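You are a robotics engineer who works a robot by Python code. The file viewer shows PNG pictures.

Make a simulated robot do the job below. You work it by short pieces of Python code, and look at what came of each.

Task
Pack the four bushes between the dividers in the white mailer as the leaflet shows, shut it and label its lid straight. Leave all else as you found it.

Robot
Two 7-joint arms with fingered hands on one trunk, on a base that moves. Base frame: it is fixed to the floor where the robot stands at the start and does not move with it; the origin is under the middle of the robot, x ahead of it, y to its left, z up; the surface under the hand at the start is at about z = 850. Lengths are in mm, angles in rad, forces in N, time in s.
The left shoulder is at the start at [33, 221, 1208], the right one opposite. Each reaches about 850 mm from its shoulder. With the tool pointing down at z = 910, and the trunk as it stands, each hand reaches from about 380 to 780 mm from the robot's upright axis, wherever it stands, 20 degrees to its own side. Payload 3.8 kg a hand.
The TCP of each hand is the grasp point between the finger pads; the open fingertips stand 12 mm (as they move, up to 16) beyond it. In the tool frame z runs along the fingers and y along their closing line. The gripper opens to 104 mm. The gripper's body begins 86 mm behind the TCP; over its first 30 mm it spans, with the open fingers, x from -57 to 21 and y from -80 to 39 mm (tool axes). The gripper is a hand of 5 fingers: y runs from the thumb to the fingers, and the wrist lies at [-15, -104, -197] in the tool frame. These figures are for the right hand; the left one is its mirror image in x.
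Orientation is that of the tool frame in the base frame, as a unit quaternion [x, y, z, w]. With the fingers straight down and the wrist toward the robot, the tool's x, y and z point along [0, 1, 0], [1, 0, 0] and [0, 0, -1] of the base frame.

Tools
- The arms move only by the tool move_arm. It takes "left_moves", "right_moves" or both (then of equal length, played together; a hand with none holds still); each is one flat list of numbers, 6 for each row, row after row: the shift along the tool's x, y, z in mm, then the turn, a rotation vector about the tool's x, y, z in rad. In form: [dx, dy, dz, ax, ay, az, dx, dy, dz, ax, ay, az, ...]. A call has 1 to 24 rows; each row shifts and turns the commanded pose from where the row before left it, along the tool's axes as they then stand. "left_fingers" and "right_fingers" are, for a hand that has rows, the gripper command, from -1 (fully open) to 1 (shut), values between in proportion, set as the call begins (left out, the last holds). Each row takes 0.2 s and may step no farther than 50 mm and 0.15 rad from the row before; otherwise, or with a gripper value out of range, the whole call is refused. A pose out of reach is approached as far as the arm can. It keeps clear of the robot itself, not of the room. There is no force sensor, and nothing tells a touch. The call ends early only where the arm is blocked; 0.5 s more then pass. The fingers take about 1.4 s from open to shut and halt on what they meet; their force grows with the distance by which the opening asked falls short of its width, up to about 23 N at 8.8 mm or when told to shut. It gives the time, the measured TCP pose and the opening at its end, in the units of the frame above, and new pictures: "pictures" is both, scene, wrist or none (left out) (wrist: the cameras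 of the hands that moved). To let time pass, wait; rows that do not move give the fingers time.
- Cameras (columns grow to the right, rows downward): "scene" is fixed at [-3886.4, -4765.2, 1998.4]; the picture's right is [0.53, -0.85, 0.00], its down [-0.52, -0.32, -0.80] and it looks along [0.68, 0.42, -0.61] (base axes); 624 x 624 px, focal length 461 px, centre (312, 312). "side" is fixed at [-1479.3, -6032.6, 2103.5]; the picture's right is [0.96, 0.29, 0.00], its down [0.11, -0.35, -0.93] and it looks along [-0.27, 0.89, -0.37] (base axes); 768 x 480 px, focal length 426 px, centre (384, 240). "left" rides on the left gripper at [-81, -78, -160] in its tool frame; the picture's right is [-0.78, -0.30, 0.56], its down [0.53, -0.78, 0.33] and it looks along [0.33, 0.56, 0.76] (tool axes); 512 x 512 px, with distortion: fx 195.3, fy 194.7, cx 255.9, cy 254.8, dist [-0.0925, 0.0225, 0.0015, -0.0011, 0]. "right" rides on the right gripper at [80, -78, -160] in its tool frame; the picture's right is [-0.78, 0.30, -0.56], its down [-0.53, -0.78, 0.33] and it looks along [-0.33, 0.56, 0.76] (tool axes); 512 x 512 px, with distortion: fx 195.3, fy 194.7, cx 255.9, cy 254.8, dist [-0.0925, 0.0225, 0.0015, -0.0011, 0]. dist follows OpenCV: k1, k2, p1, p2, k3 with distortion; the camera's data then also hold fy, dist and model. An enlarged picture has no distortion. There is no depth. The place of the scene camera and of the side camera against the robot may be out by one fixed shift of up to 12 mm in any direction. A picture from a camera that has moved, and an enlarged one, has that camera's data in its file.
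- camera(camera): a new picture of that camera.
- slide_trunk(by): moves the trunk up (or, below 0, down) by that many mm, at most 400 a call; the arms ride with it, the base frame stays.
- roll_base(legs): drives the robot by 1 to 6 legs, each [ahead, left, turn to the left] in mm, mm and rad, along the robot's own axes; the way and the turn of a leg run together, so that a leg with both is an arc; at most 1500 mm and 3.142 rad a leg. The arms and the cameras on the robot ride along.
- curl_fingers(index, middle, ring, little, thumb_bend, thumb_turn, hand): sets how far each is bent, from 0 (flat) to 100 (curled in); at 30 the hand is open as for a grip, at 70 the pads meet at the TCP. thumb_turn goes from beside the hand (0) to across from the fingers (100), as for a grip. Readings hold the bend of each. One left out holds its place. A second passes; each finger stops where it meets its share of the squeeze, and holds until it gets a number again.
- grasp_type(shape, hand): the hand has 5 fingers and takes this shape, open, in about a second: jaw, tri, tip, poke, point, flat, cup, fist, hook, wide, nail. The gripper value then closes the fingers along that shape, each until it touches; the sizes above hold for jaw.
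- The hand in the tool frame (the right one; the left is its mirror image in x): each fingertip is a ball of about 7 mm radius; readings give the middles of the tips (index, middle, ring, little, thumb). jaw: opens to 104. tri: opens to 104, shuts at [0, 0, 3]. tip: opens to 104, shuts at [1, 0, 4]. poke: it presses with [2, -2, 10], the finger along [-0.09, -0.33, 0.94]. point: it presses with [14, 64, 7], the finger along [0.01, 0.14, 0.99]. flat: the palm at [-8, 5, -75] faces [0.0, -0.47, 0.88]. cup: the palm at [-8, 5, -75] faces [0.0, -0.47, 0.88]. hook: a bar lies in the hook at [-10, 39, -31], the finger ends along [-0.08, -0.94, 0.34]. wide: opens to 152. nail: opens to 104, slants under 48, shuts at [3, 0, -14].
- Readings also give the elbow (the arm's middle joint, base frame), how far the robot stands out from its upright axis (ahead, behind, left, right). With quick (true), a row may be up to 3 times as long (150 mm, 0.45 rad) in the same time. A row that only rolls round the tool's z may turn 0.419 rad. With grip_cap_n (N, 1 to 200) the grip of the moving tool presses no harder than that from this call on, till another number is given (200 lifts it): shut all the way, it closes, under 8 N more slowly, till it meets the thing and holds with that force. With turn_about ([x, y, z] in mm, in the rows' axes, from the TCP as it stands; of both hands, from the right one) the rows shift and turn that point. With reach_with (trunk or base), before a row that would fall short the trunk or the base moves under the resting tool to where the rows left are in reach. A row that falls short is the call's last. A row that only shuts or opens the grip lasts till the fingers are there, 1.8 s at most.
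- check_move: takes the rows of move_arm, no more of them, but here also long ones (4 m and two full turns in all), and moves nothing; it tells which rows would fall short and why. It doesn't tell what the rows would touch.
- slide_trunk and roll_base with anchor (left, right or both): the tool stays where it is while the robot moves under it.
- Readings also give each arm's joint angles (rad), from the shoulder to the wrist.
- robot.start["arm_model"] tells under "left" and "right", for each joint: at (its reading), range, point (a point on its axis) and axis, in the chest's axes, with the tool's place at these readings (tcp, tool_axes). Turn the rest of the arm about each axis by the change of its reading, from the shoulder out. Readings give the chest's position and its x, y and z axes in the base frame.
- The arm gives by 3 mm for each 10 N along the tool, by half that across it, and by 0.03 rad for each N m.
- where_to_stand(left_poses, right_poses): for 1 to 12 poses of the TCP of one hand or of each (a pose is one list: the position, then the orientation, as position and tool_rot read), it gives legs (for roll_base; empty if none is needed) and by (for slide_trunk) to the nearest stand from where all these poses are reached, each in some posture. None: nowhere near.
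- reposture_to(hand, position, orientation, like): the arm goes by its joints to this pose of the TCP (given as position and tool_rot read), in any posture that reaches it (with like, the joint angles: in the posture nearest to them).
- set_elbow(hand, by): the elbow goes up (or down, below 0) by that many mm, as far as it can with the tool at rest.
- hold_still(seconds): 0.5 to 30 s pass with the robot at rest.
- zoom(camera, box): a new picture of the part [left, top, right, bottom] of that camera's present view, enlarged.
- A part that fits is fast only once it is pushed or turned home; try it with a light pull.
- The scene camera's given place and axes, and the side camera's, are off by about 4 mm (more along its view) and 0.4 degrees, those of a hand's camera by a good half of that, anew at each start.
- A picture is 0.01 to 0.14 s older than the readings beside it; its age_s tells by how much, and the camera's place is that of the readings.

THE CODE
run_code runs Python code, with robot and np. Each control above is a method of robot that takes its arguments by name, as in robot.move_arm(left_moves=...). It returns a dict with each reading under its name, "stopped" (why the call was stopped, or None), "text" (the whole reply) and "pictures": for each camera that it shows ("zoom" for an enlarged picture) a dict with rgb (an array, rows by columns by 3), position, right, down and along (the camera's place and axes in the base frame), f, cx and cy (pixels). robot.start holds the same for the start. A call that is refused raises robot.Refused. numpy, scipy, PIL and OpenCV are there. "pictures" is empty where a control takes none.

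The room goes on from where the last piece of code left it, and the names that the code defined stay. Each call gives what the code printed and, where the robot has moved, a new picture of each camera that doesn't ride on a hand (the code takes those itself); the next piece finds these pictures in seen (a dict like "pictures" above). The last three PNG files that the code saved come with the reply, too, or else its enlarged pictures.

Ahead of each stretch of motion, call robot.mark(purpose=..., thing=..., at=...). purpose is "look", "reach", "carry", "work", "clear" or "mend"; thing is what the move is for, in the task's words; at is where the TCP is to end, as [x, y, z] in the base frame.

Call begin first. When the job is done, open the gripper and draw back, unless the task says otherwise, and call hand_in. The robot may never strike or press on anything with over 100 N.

Request:
begin()

```text
The code runs in /workdir/runs/start0.
t: 0.0
left_position: [496.6, -25.4, 1066.3]
left_tool_rot: [0.708, 0.707, 0.0, 0.0]
left_finger_gap: 103.6
left_shape: jaw
left_bend: [30.0, 30.0, 30.0, 30.0, 30.0, 97.0]
left_fingertips: [[-6.6, 58.2, 2.3], [11.2, 59.3, 3.9], [27.5, 59.7, 0.1], [43.4, 57.3, -19.0], [-0.7, -58.6, 2.0]]
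left_joint angles: [0.925, -0.054, -0.665, 1.808, 0.087, -1.997, 0.7]
left_elbow: [268.6, 186.8, 1034.9]
right_position: [306.2, -393.8, 1034.8]
right_tool_rot: [0.707, 0.707, -0.001, 0.0]
right_finger_gap: 103.8
right_shape: jaw
right_bend: [30.0, 30.0, 30.0, 30.0, 30.0, 97.0]
right_fingertips: [[6.4, 57.9, 2.0], [-10.6, 59.4, 3.5], [-27.6, 59.0, -0.1], [-42.9, 57.0, -19.6], [0.0, -58.7, 1.2]]
right_joint angles: [-0.227, 0.607, 0.908, 2.503, 1.058, -1.812, 0.075]
right_elbow: [-20.3, -405.7, 986.6]
trunk travel left (down, up): [-283.0, 174.0]
robot x, y, heading: [-3.2, 0.9, -0.001]
stands out: [572.0, 316.0, 300.0, 474.0]
chest position: [-7.2, 0.2, 1211.1]
chest axes: [[0.9967, 0.0, -0.0807], [0.0, 1.0, 0.0001], [0.0807, -0.0001, 0.9967]]
at 0 s; pictures: scene, side
```

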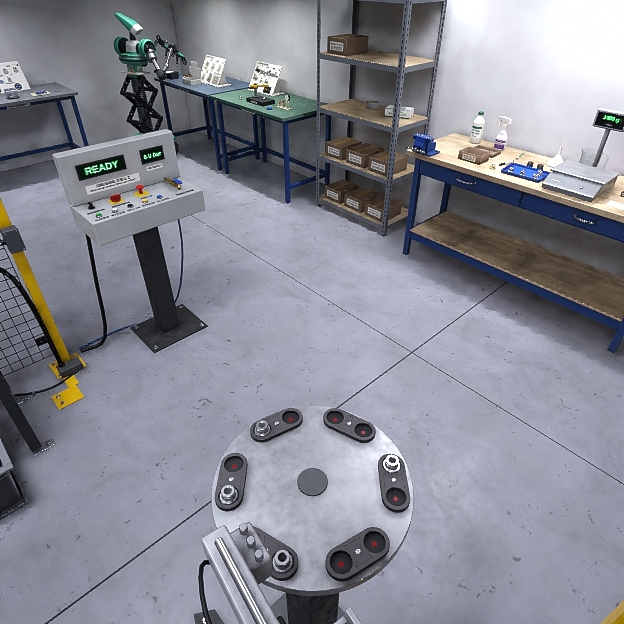

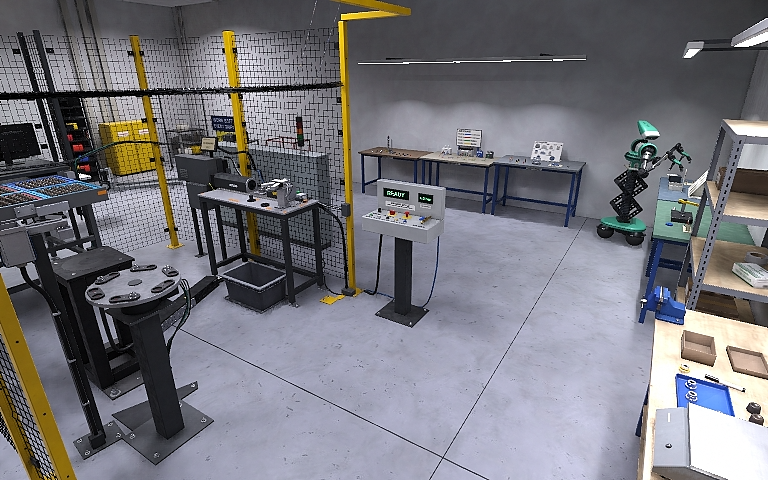

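```python
from PIL import Image
import os
def save(p,name):
    Image.fromarray(np.asarray(p['rgb']).astype(np.uint8)).save(name)
print(robot.start.keys())
r=robot.zoom(camera='scene',box=[140,20,260,140]); save(r['pictures']['zoom'],'z1.png')
r=robot.camera(camera='left'); save(r['pictures']['left'],'l.png'); print({k:v for k,v in r['pictures']['left'].items() if k!='rgb'})
r=robot.camera(camera='right'); save(r['pictures']['right'],'r.png')
print(robot.start['arm_model'])
```

```text
dict_keys(['stopped', 'text', 't', 'left_position', 'left_tool_rot', 'left_finger_gap', 'left_shape', 'left_bend', 'left_fingertips', 'left_joint angles', 'left_elbow', 'right_position', 'right_tool_rot', 'right_finger_gap', 'right_shape', 'right_bend', 'right_fingertips', 'right_joint angles', 'right_elbow', 'trunk travel left (down, up)', 'robot x, y, heading', 'stands out', 'chest position', 'chest axes', 'pictures', 'arm_model'])
{'position': array([ 419.5, -107.6, 1225.3]), 'right': array([-0.2963, -0.7758, -0.557 ]), 'down': array([-0.7768,  0.5351, -0.332 ]), 'along': array([ 0.5556,  0.3343, -0.7613]), 'f': 195.3, 'cx': 255.9, 'cy': 254.8, 'fy': 194.7, 'dist': array([-0.0925,  0.0225,  0.0015, -0.0011,  0.    ]), 'model': 'radial', 'age_s': 0.028}
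{'left': {'at': [0.92433, -0.05445, -0.66584, 1.80851, 0.08744, -1.99701, 0.70005], 'range': [[-1.15192, 2.96706], [-0.40143, 2.56563], [-2.56563, 2.56563], [0.03491, 2.51327], [-2.86234, 2.86234], [-2.00713, 2.00713], [-3.00197, 3.00197]], 'point': [[39.8, 152.2, 0.2], [39.8, 221.2, 0.2], [109.6, 216.5, -52.5], [285.8, 187.1, -156.2], [337.7, 119.7, -88.0], [392.7, -11.1, 84.0], [429.2, -11.1, 42.9]], 'axis': [[0.0, -1.0, 0.0001], [0.6022, 0.0001, 0.7983], [-0.7971, 0.0544, 0.6013], [-0.4061, -0.7853, -0.4673], [-0.2465, 0.5865, -0.7715], [-0.4814, -0.765, -0.4278], [-0.664, -0.0003, 0.7477]], 'slides': [False, False, False, False, False, False, False], 'tcp': [512.6, -26.1, -104.2], 'tool_axes': [[-0.0005, 1.0, 0.0], [0.9968, 0.0005, 0.0803], [0.0803, 0.0, -0.9968]]}, 'right': {'at': [-0.22619, 0.60807, 0.90705, 2.5028, 1.05697, -1.8113, 0.0754], 'range': [[-1.15192, 2.96706], [-0.40143, 2.56563], [-2.56563, 2.56563], [0.03491, 2.51327], [-2.86234, 2.86234], [-2.00713, 2.00713], [-3.00197, 3.00197]], 'point': [[39.8, -152.0, 0.3], [39.8, -221.0, 0.3], [23.7, -271.0, -69.8], [6.8, -406.9, -224.4], [79.6, -424.7, -145.2], [205.8, -408.3, 38.0], [242.3, -408.4, -3.1]], 'axis': [[0.0, -1.0, 0.0001], [-0.9746, 0.0, 0.2241], [-0.184, -0.5713, -0.7998], [-0.6888, -0.5056, 0.5196], [0.5658, 0.0732, 0.8213], [0.0562, -0.9972, 0.0502], [0.6642, -0.0002, -0.7476]], 'slides': [False, False, False, False, False, False, False], 'tcp': [325.8, -393.4, -150.2], 'tool_axes': [[0.0001, 1.0, -0.0002], [0.9968, -0.0001, 0.0805], [0.0805, -0.0002, -0.9968]]}}
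at 0 s; pictures: z1.png, l.png, r.png
```

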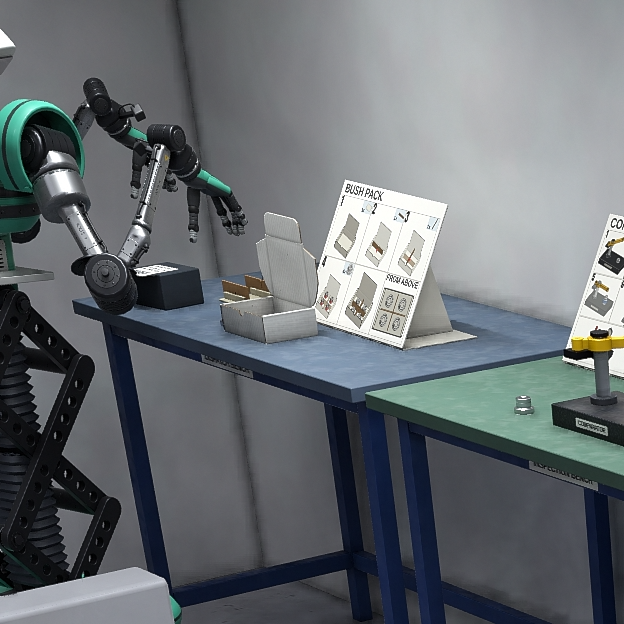

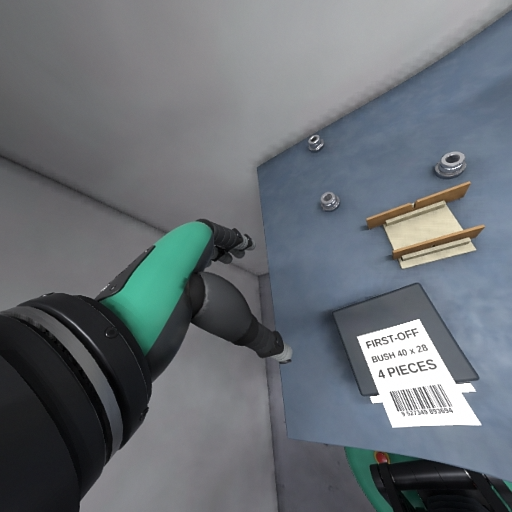

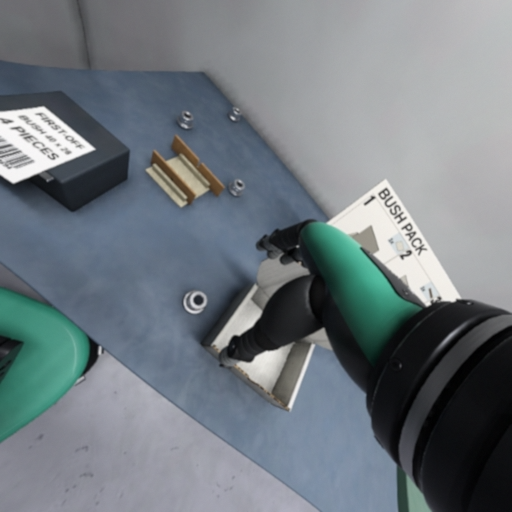

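```python
r=robot.zoom(camera='scene',box=[198,52,230,90]); save(r['pictures']['zoom'],'z1.png'); print({k:v for k,v in r['pictures']['zoom'].items() if k!='rgb'}, r['pictures']['zoom']['rgb'].shape)
r=robot.zoom(camera='scene',box=[160,55,210,95]); save(r['pictures']['zoom'],'z2.png')
r=robot.zoom(camera='side',box=[650,140,720,210]); save(r['pictures']['zoom'],'z3.png')
```

```text
{'position': array([-3886.4, -4765.2,  1998.4]), 'right': array([ 0.5255, -0.8508,  0.    ]), 'down': array([-0.5157, -0.3185, -0.7954]), 'along': array([ 0.6767,  0.418 , -0.6061]), 'f': 7373.2, 'cx': 1880.0, 'cy': 4168.0, 'age_s': 0.116} (624, 624, 3)
at 0 s; pictures: z1.png, z2.png, z3.png
```

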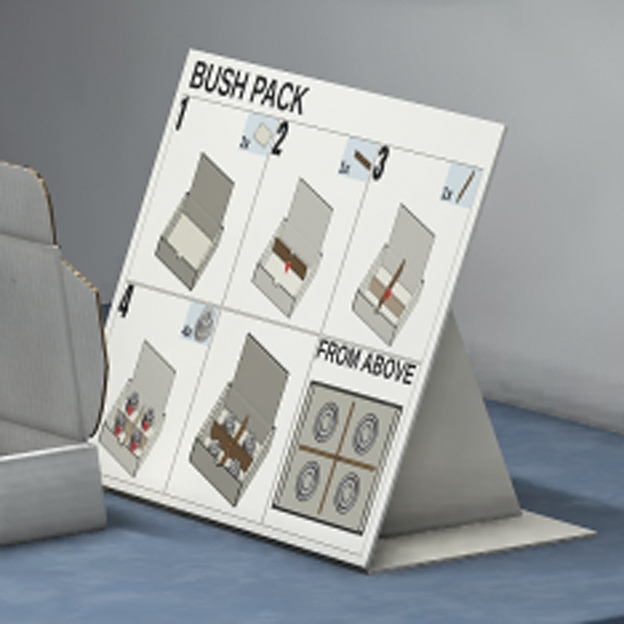

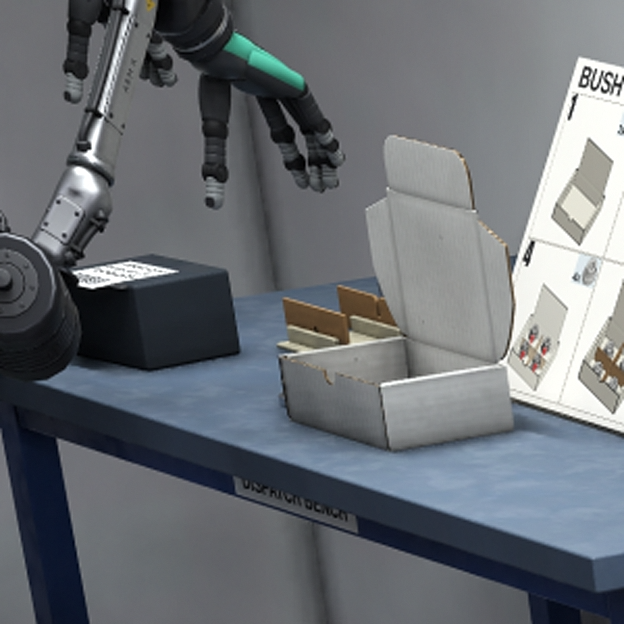

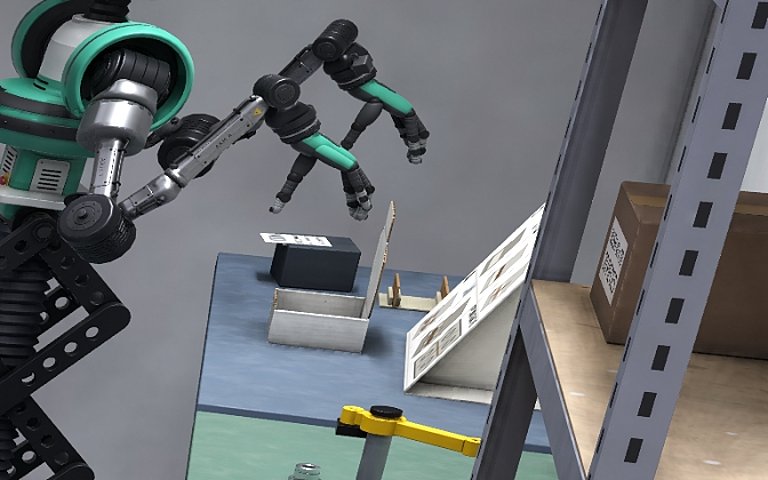

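```python
r=robot.zoom(camera='left',box=[350,160,500,310]); save(r['pictures']['zoom'],'z1.png'); print({k:v for k,v in r['pictures']['zoom'].items() if k!='rgb'}, r['pictures']['zoom']['rgb'].shape)
r=robot.zoom(camera='right',box=[130,95,260,225]); save(r['pictures']['zoom'],'z2.png')
r=robot.zoom(camera='right',box=[170,240,350,420]); save(r['pictures']['zoom'],'z3.png')
```

```text
{'position': array([ 419.5, -107.6, 1225.3]), 'right': array([-0.2963, -0.7758, -0.557 ]), 'down': array([-0.7768,  0.5351, -0.332 ]), 'along': array([ 0.5556,  0.3343, -0.7613]), 'f': 571.3, 'cx': -282.3, 'cy': 322.6, 'age_s': 0.028} (512, 512, 3)
at 0 s; pictures: z1.png, z2.png, z3.png
```

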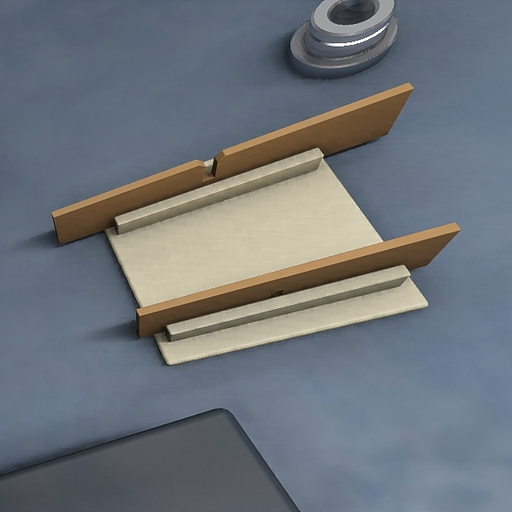

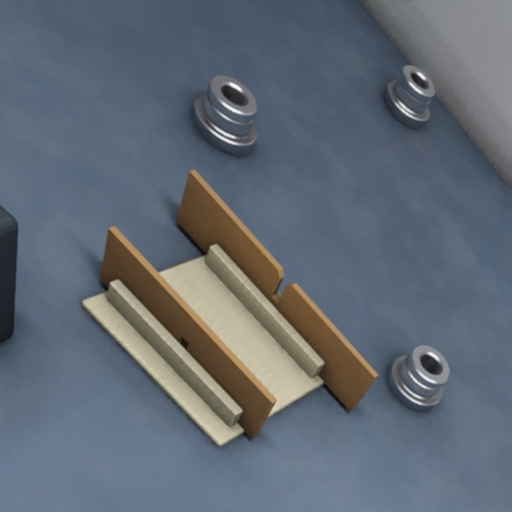

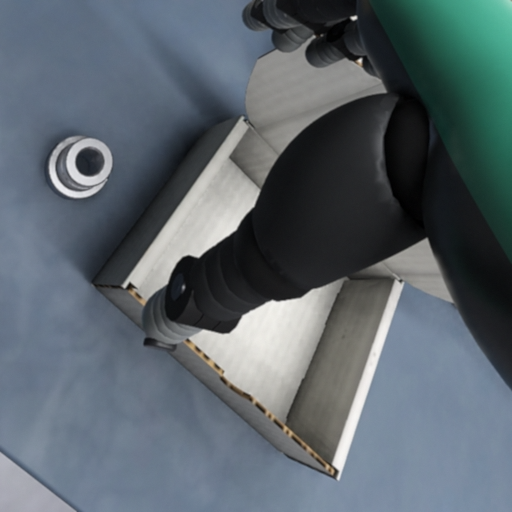

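```python
import cv2
from scipy.spatial.transform import Rotation as Rot
def proj(p,X):
    X=np.atleast_2d(np.asarray(X,float)); d=X-np.asarray(p['position'])
    x=d@np.asarray(p['right']); y=d@np.asarray(p['down']); z=d@np.asarray(p['along'])
    x=x/z; y=y/z
    if p.get('dist') is not None:
        k1,k2,p1,p2,k3=p['dist']; r2=x*x+y*y; k=1+k1*r2+k2*r2*r2+k3*r2**3
        x,y=x*k+2*p1*x*y+p2*(r2+2*x*x), y*k+p1*(r2+2*y*y)+2*p2*x*y
    u=np.stack([p['f']*x+p['cx'],p.get('fy',p['f'])*y+p['cy']],-1)
    u[z<=0]=-1e5
    return u
def ray(p,u):
    u=np.asarray(u,float)
    x=(u[0]-p['cx'])/p['f']; y=(u[1]-p['cy'])/p.get('fy',p['f'])
    if p.get('dist') is not None:
        k1,k2,p1,p2,k3=p['dist']; x0,y0=x,y
        for i in range(50):
            r2=x*x+y*y; k=1+k1*r2+k2*r2*r2+k3*r2**3
            x,y=(x0-2*p1*x*y-p2*(r2+2*x*x))/k,(y0-p1*(r2+2*y*y)-2*p2*x*y)/k
    d=x*np.asarray(p['right'])+y*np.asarray(p['down'])+np.asarray(p['along'])
    return np.asarray(p['position'],float),d/np.linalg.norm(d)
def onz(p,u,z):
    o,d=ray(p,u); return o+d*(z-o[2])/d[2]
def tri(*obs):
    A=np.zeros((3,3));b=np.zeros(3);R=[]
    for p,u in obs:
        o,d=ray(p,u); M=np.eye(3)-np.outer(d,d); A+=M;b+=M@o;R.append((M,o))
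    X=np.linalg.solve(A,b)
    return X.round(1),[round(float(np.linalg.norm(M@(X-o))),1) for M,o in R]
def ortho(p,z,x0,x1,y0,y1,s=1.0,grid=50):
    # picture up = +x, left=+y
    xs=np.arange(x1,x0,-1/s); ys=np.arange(y1,y0,-1/s)
    XX,YY=np.meshgrid(xs,ys,indexing='ij')
    u=proj(p,np.stack([XX.ravel(),YY.ravel(),np.full(XX.size,z)],-1)).reshape(XX.shape+(2,)).astype(np.float32)
    im=cv2.remap(np.asarray(p['rgb']).astype(np.uint8),u[...,0],u[...,1],cv2.INTER_CUBIC)
    im=np.ascontiguousarray(im)
    if grid:
        for x in np.arange(np.ceil(x0/grid)*grid,x1,grid):
            r=int((x1-x)*s); im[r:r+1,::4]=(255,255,0); cv2.putText(im,str(int(x)),(2,r-2),0,0.4,(255,255,0),1)
        for y in np.arange(np.ceil(y0/grid)*grid,y1,grid):
            c=int((y1-y)*s); im[::4,c:c+1]=(255,255,0); cv2.putText(im,str(int(y)),(c+2,12),0,0.4,(255,255,0),1)
    return im
L0=robot.camera(camera='left')['pictures']['left']; R0=robot.camera(camera='right')['pictures']['right']
Image.fromarray(ortho(L0,850,200,900,-600,400)).save('o1.png')
Image.fromarray(ortho(R0,850,200,900,-600,400)).save('o2.png')
```

```text
at 0 s; pictures: o1.png, o2.png
```

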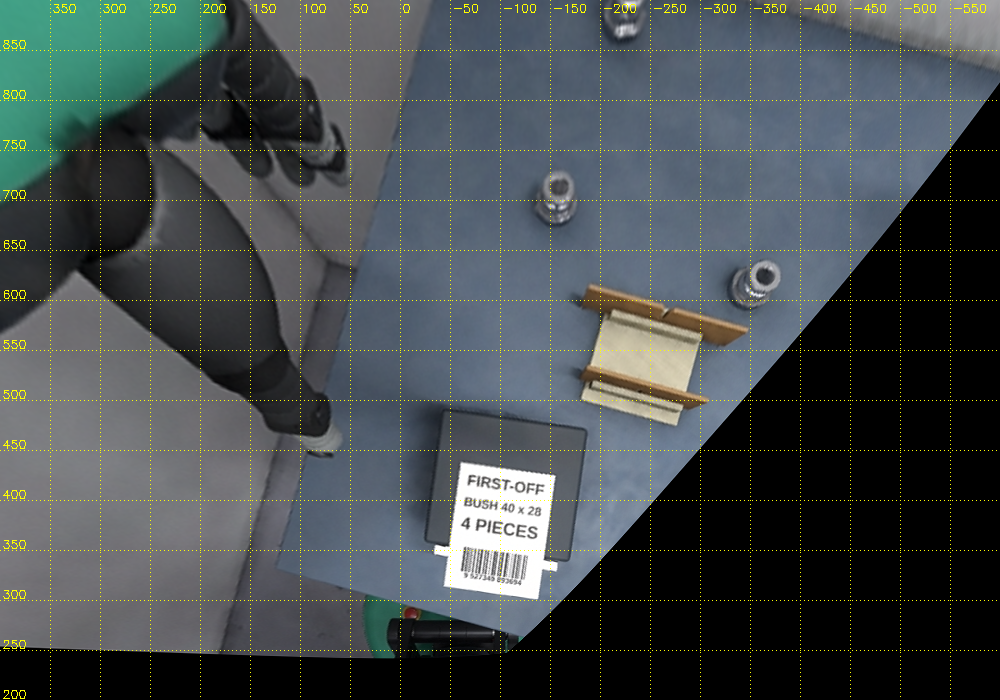

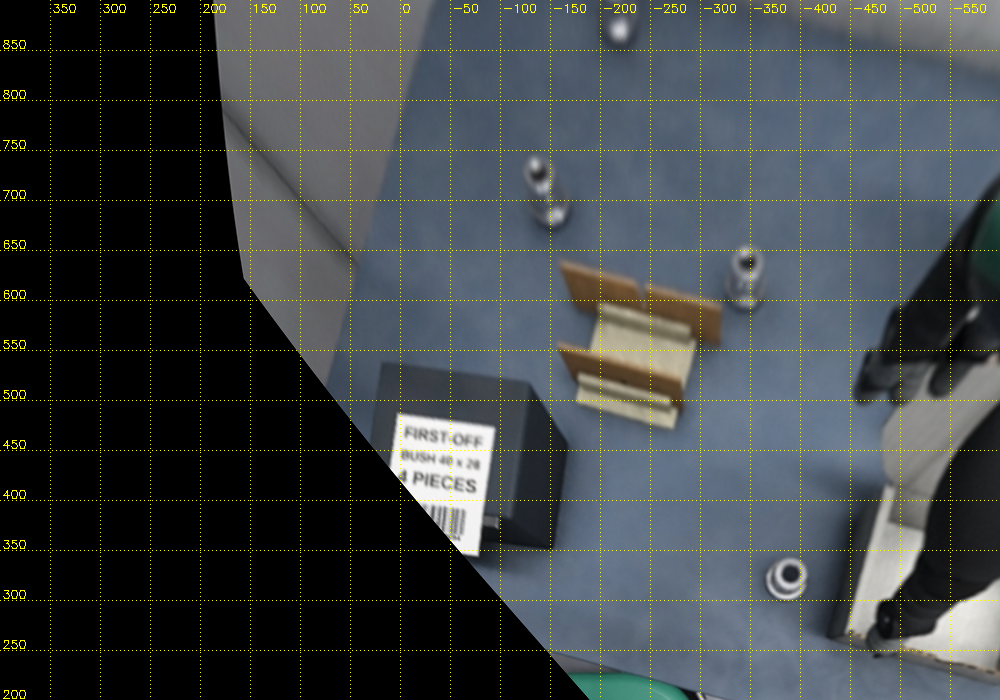

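```python
def zat(cam,X,half,name=None):
    base=robot.camera(camera=cam)['pictures'][cam]
    u=proj(base,X)[0]; H,W=base['rgb'].shape[:2]
    a=W/H if cam=='side' else 1
    cx=min(max(u[0],half*a),W-half*a); cy=min(max(u[1],half),H-half)
    p=robot.zoom(camera=cam,box=[int(round(cx-half*a)),int(round(cy-half)),int(round(cx+half*a)),int(round(cy+half))])['pictures']['zoom']
    if name: save(p,name)
    return p
def up(p,name,k=2,grid=50,box=None):
    im=np.asarray(p['rgb']).astype(np.uint8)
    if box is None: box=[0,0,im.shape[1],im.shape[0]]
    im=im[box[1]:box[3],box[0]:box[2]]
    im=cv2.resize(im,None,fx=k,fy=k,interpolation=cv2.INTER_CUBIC)
    if grid:
        for x in range(-(-box[0]//grid)*grid,box[2],grid):
            c=int((x-box[0]+.5)*k); im[::6,c]=(255,255,0); cv2.putText(im,str(x),(c+2,12),0,0.4,(255,0,0),1)
        for y in range(-(-box[1]//grid)*grid,box[3],grid):
            r=int((y-box[1]+.5)*k); im[r,::6]=(255,255,0); cv2.putText(im,str(y),(2,r-2),0,0.4,(255,0,0),1)
    Image.fromarray(im).save(name)
Bs=zat('scene',[330,-520,930],20); up(Bs,'z1.png',1.6)
Bd=zat('side',[330,-520,930],20); up(Bd,'z2.png',1.6)
Br=zat('right',[310,-520,880],80); up(Br,'z3.png',2)
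```

```text
at 0 s; pictures: z1.png, z2.png, z3.png
```

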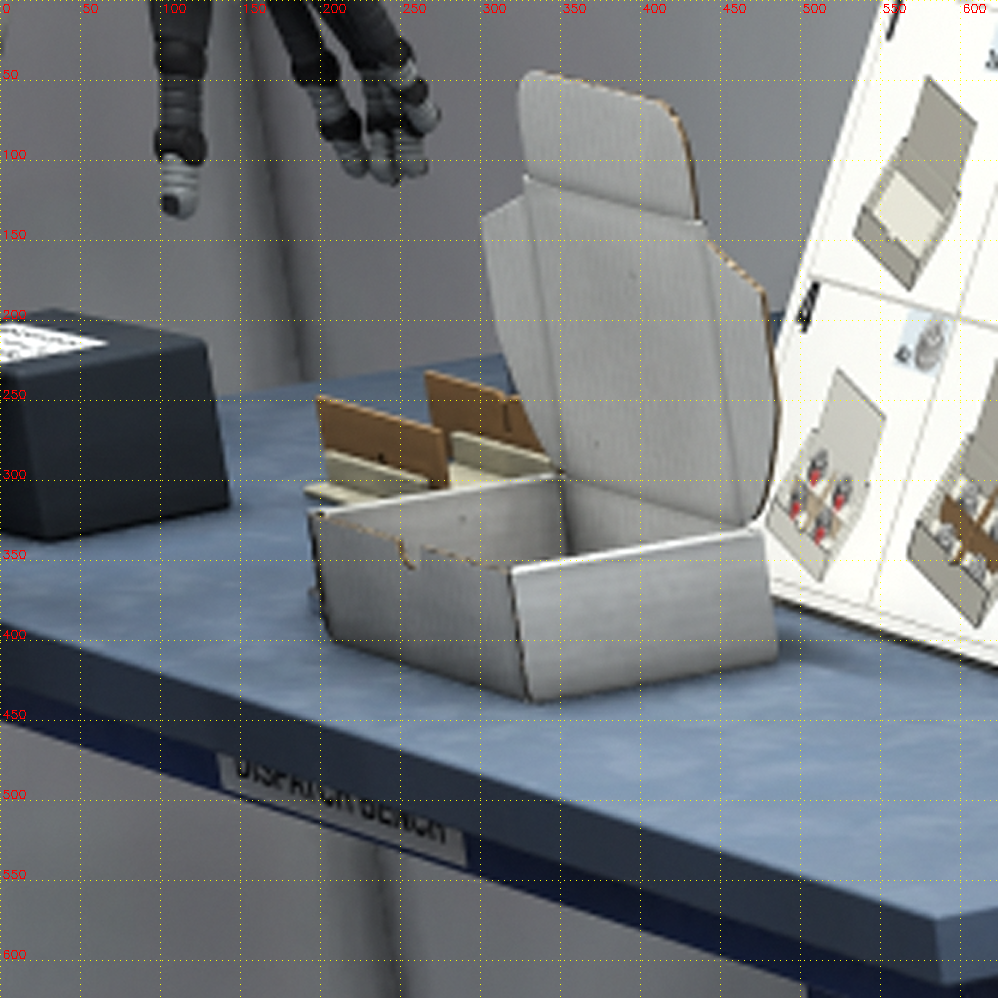

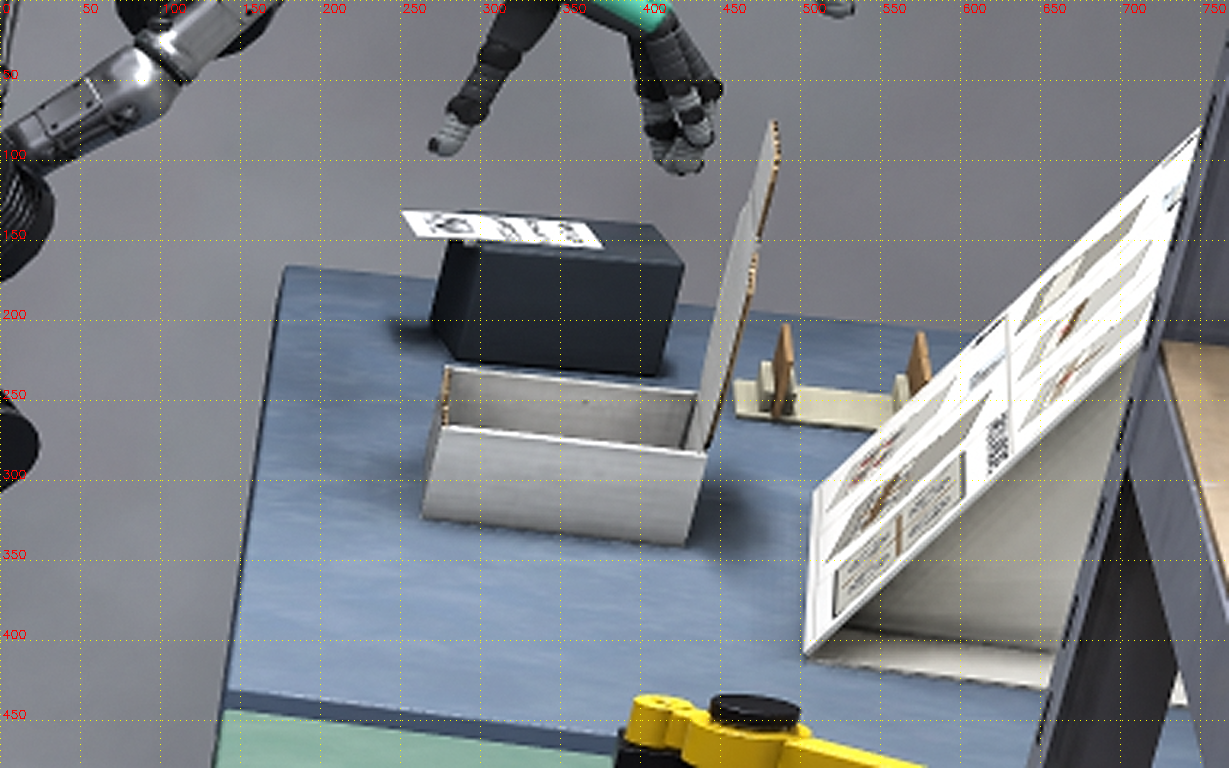

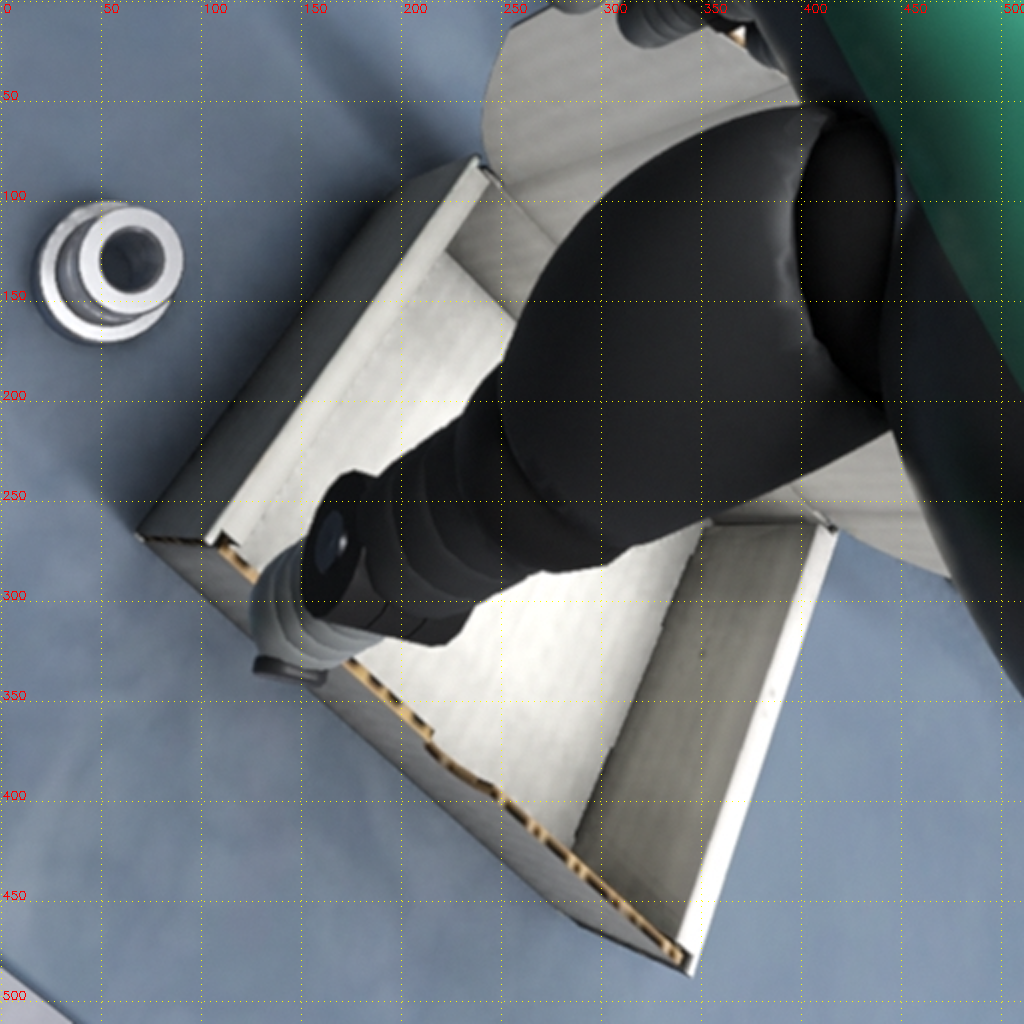

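```python
for n,u in dict(bfl=(68,268),bfr=(288,461),bbl=(196,92)).items(): print(n,onz(Br,u,850).round(1))
for z in (900,905,910):
  print(z,[onz(Br,u,z).round(1)[:2] for u in [(103,271),(236,78),(345,486),(418,265)]])
print('top FR',tri((Br,(345,486)),(Bs,(319,356)),(Bd,(276,266))))
print('top BR',tri((Br,(418,265)),(Bs,(474,332)),(Bd,(441,284))))
print('top FL',tri((Br,(103,271)),(Bs,(193,318)),(Bd,(279,229))))
print('bot FR',tri((Br,(288,461)),(Bs,(329,439)),(Bd,(264,323))))
print('bot BR',tri((Bs,(486,410)),(Bd,(428,341))))
print('lid crease R',tri((Bs,(438,140)),(Bd,(475,150))))
print('flap top R',tri((Bs,(412,64)),(Bd,(485,75))))
print('floor corners', [onz(Br,u,z).round(1) for z in (853,857) for u in [(223,125),(353,261),(287,423)]])
p=zat('right',[600,-600,930],75,'z1.png')
p=zat('side',[600,-560,930],12,'z2.png')
p=zat('scene',[590,-520,960],11,'z3.png')
```

```text
bfl [ 260.7 -427.2  850. ]
bfr [ 212.9 -604.4  850. ]
bbl [ 389.8 -460.5  850. ]
900 [array([ 260.8, -427.5]), array([ 388.4, -461. ]), array([ 213.2, -603.8]), array([ 340.7, -638.5])]
905 [array([ 260.3, -425.6]), array([ 385.7, -458.5]), array([ 213.5, -598.9]), array([ 338.8, -633. ])]
910 [array([ 259.7, -423.7]), array([ 383., -456.]), array([ 213.8, -593.9]), array([ 336.9, -627.5])]
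top FR (array([ 223.8, -605. ,  916.9]), [16.2, 18.7, 2.8])
top BR (array([ 348. , -641.8,  915.7]), [16.6, 17.8, 2.6])
top FL (array([ 271.2, -433.5,  918.3]), [16.9, 19.4, 4.3])
bot FR (array([ 223.1, -606.9,  863.7]), [14.7, 16.2, 2.5])
bot BR (array([ 335.5, -675.7,  875.8]), [5.4, 5.4])
lid crease R (array([ 337.6, -661.7, 1051.2]), [4.8, 4.8])
flap top R (array([ 334.7, -648.1, 1108. ]), [4.3, 4.3])
floor corners [array([ 377.5, -487.1,  853. ]), array([ 337.1, -624. ,  853. ]), array([ 230.5, -595.2,  853. ]), array([ 375.7, -485. ,  857. ]), array([ 335.8, -620.3,  857. ]), array([ 230.5, -591.9,  857. ])]
at 0 s; pictures: z1.png, z2.png, z3.png
```

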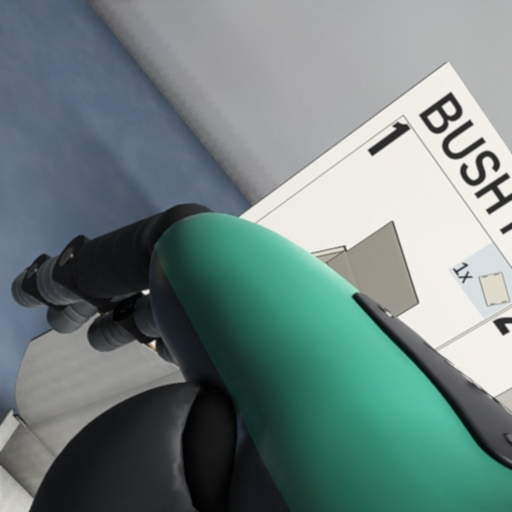

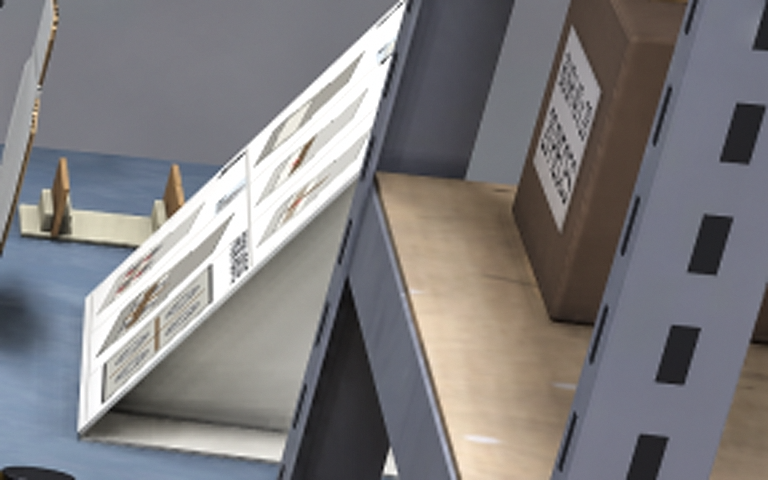

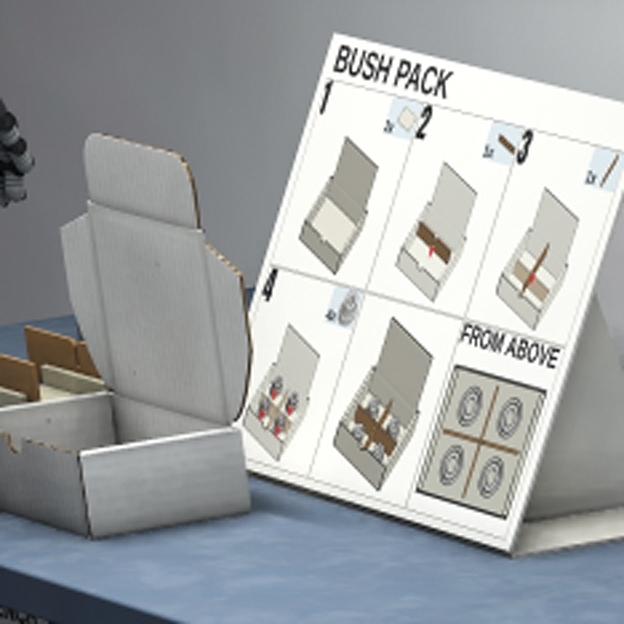

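```python
p=robot.zoom(camera='right',box=[380,220,450,310])['pictures']['zoom']; save(p,'z1.png')
Dl=zat('left',[550,-245,870],65); up(Dl,'z2.png',2)
Dr=zat('right',[550,-245,870],45); up(Dr,'z3.png',2)
```

```text
at 0 s; pictures: z1.png, z2.png, z3.png
```

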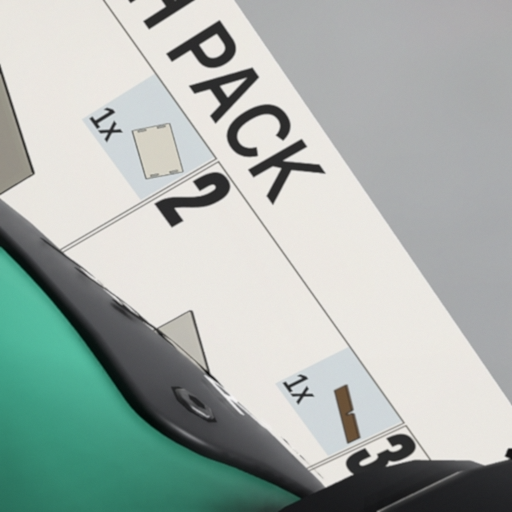

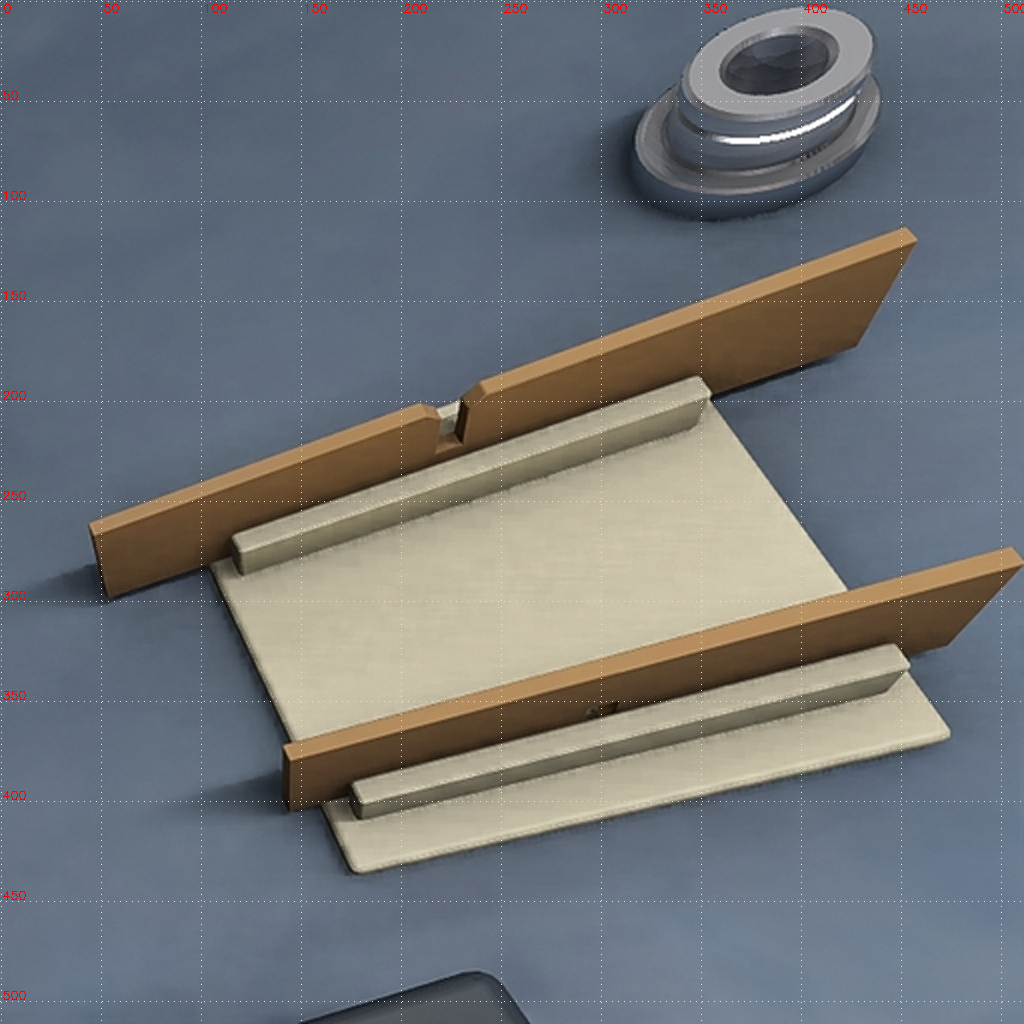

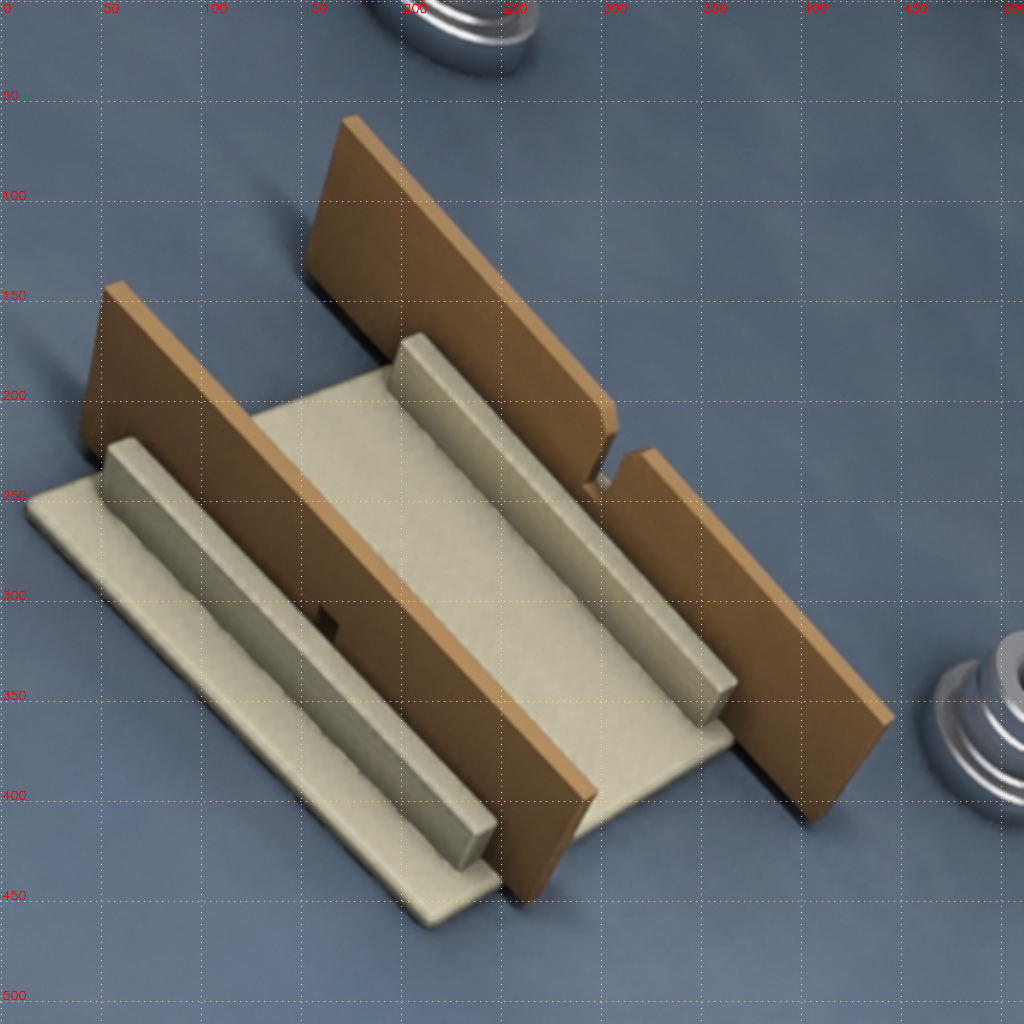

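```python
pts={
'A top near-left':((44,262),(170,59)),
'A top far-right':((452,113),(447,358)),
'A top near-right':((457,120),(438,363)),
'A bot near-left':((54,298),(152,134)),
'A bot near-right':((428,172),(405,411)),
'A slot bottom near L':((217,227),(291,242)),
'B top near-left':((141,372),(52,143)),
'B top near-right':((511,282),(290,399)),
'B top far-right':((505,273),(298,395)),
'B bot near-left':((144,405),(39,218)),
'B bot near-right':((473,322),(262,452)),
'rack NL':((177,435),(13,251)),
'rack NR':((475,366),(214,457)),
'rail near top R':((454,331),(238,416)),
}
for k,(a,b) in pts.items(): print(k,tri((Dl,a),(Dr,b)))
Ll=zat('left',[400,-95,920],80); up(Ll,'z1.png',2)
Lr=zat('right',[400,-95,920],70); up(Lr,'z2.png',2)
Ld=zat('side',[400,-95,900],10); up(Ld,'z3.png',1.5)
```

```text
A top near-left (array([ 591.7, -178.1,  889.7]), [3.0, 3.0])
A top far-right (array([ 554.9, -321.7,  889. ]), [1.1, 1.1])
A top near-right (array([ 551.1, -320.3,  888.1]), [1.9, 1.9])
A bot near-left (array([ 590. , -178.6,  853.3]), [1.9, 1.9])
A bot near-right (array([ 551.1, -320.6,  853.1]), [1.6, 1.6])
A slot bottom near L (array([ 570.8, -246.6,  871.3]), [1.3, 1.3])
B top near-left (array([ 520.4, -176.5,  888.8]), [3.6, 3.6])
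B top near-right (array([ 488.1, -284.8,  888.8]), [1.7, 1.7])
B top far-right (array([ 491.7, -286.1,  888.9]), [1.7, 1.7])
B bot near-left (array([ 517.8, -176.4,  853.5]), [2.1, 2.1])
B bot near-right (array([ 488.2, -285.2,  852.7]), [1.8, 1.8])
rack NL (array([ 499.2, -178.6,  852. ]), [2.1, 2.1])
rack NR (array([ 473.1, -273.2,  853.2]), [2.0, 2.0])
rail near top R (array([ 485.5, -272.3,  866.4]), [2.0, 2.0])
at 0 s; pictures: z1.png, z2.png, z3.png
```

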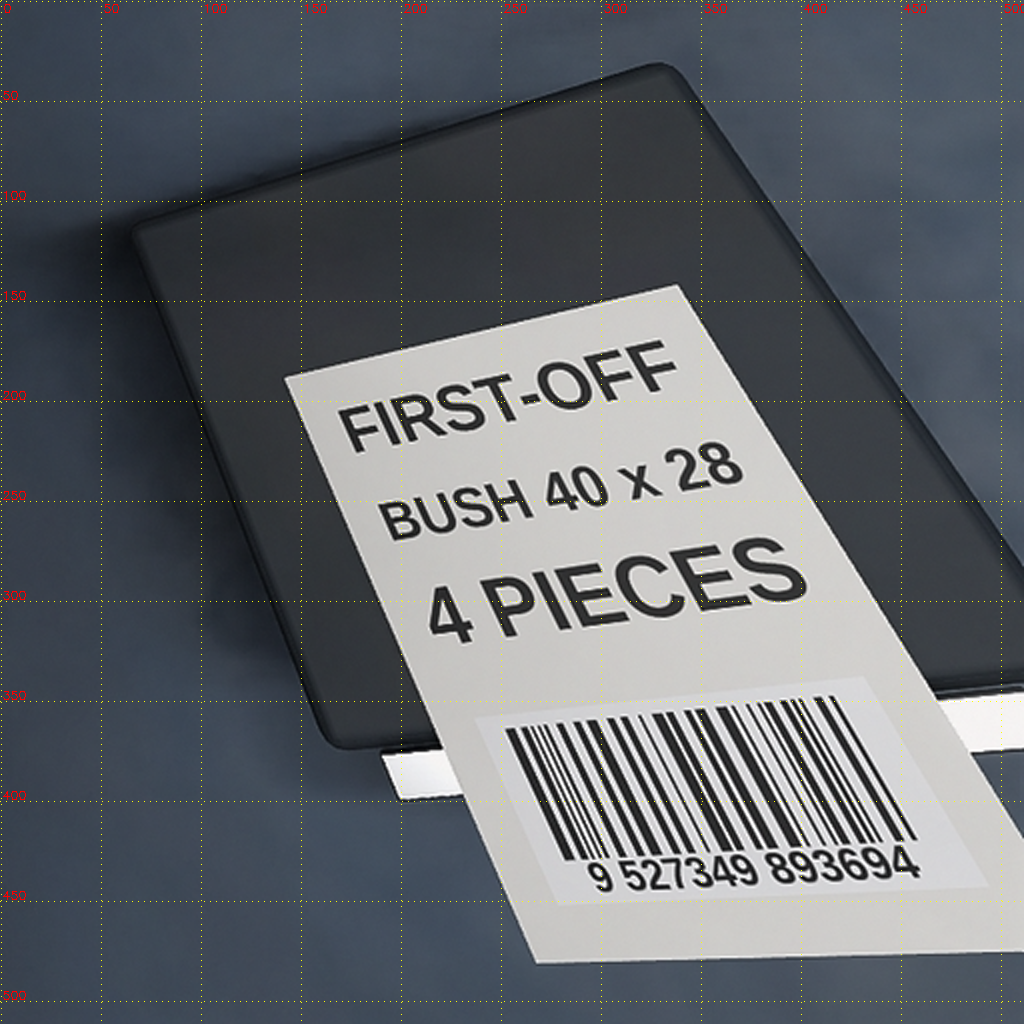

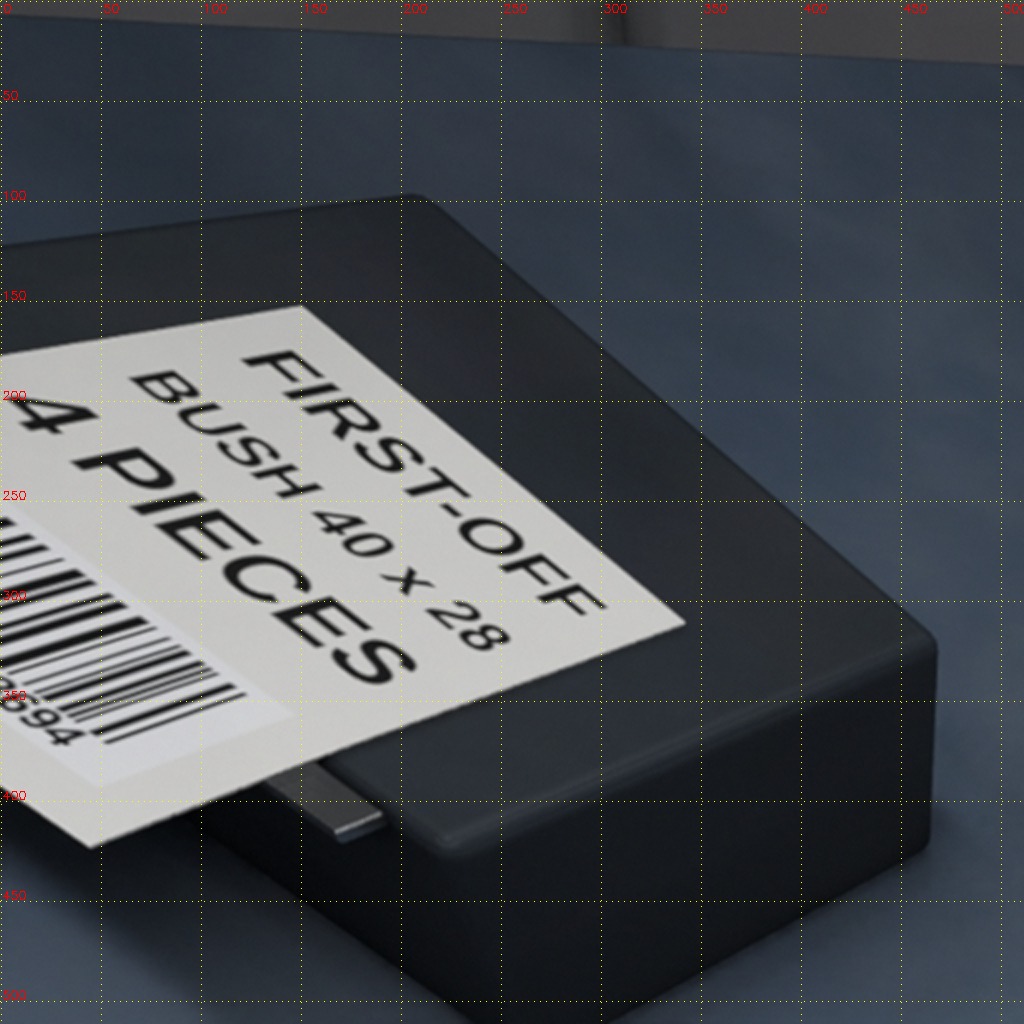

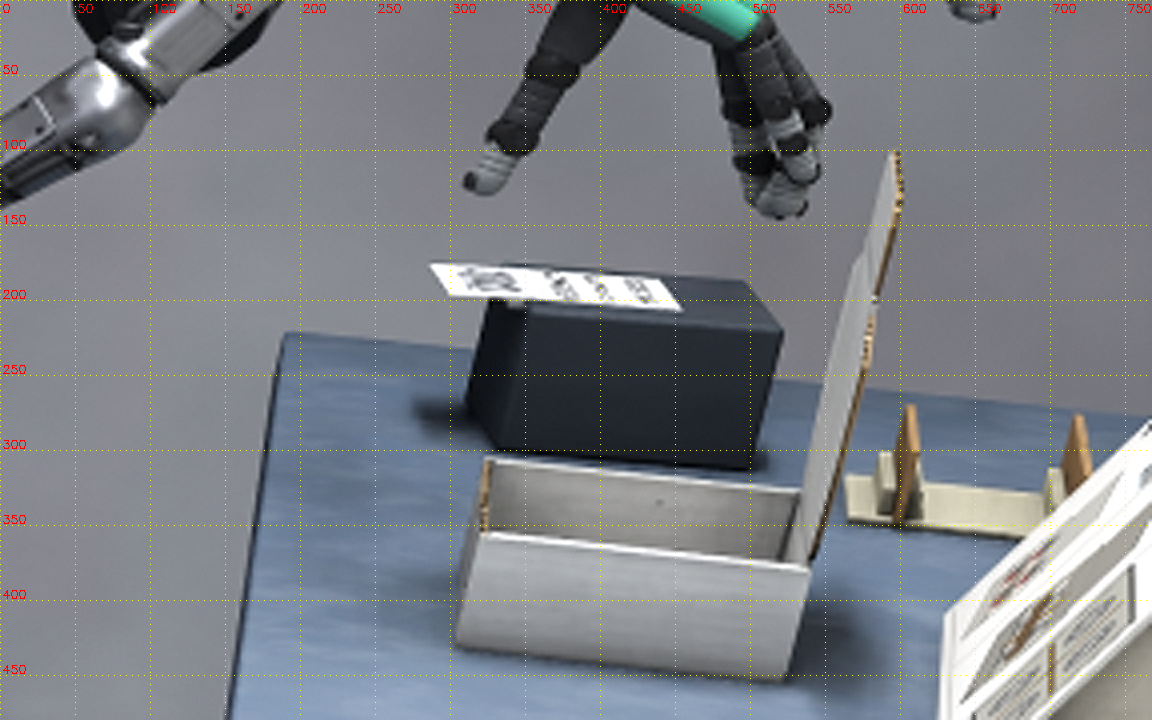

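```python
print('label far L',tri((Ll,(142,189)),(Lr,(151,153))))
print('label far R',tri((Ll,(338,142)),(Lr,(343,311))))
print('label near L',onz(Ll,(268,481),921), 'near R',onz(Lr,(46,424),921))
print('far L,R',onz(Ll,(142,189),921),onz(Ll,(338,142),921),onz(Lr,(151,153),921),onz(Lr,(343,311),921))
print('peel bar',onz(Ll,(199,399),919),onz(Ll,(190,377),919),onz(Lr,(167,416),919),onz(Lr,(190,405),919))
print('disp',[onz(Ll,u,920).round(1) for u in [(64,112),(335,28),(163,375)]],onz(Lr,(224,430),920))
ims=[];Bz=[]
for X in [(695,-155,865),(875,-220,865),(612,-347,865)]:
    a=zat('left',X,22); b=zat('right',X,22); Bz.append((a,b)); ims.append(np.vstack([a['rgb'],b['rgb']]))
up({'rgb':np.hstack(ims)},'z1.png',1,grid=64)
r=robot.zoom(camera='side',box=[570,110,730,270]); save(r['pictures']['zoom'],'z2.png')
r=robot.zoom(camera='scene',box=[100,10,260,190]); save(r['pictures']['zoom'],'z3.png')
```

```text
label far L (array([431.7, -68.5, 924.9]), [2.5, 2.5])
label far R (array([ 421.5, -143.7,  924.8]), [2.4, 2.4])
label near L [333.9012122  -55.85561184 921.        ] near R [ 320.70962465 -126.56691584  921.        ]
far L,R [433.7384796  -69.68524643 921.        ] [ 423.28798624 -145.7637458   921.        ] [432.82862146 -63.23164521 921.        ] [ 422.27590868 -139.83515867  921.        ]
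peel bar [359.69132597 -47.16244264 919.        ] [366.76806719 -48.12483896 919.        ] [ 344.2708394  -139.83516044  919.        ] [ 352.20102229 -140.41541686  919.        ]
disp [array([478.2, -55.2, 920. ]), array([ 461.7, -173. ,  920. ]), array([369.8, -38.8, 920. ])] [ 350.10115448 -152.96476857  920.        ]
at 0 s; pictures: z1.png, z2.png, z3.png
```

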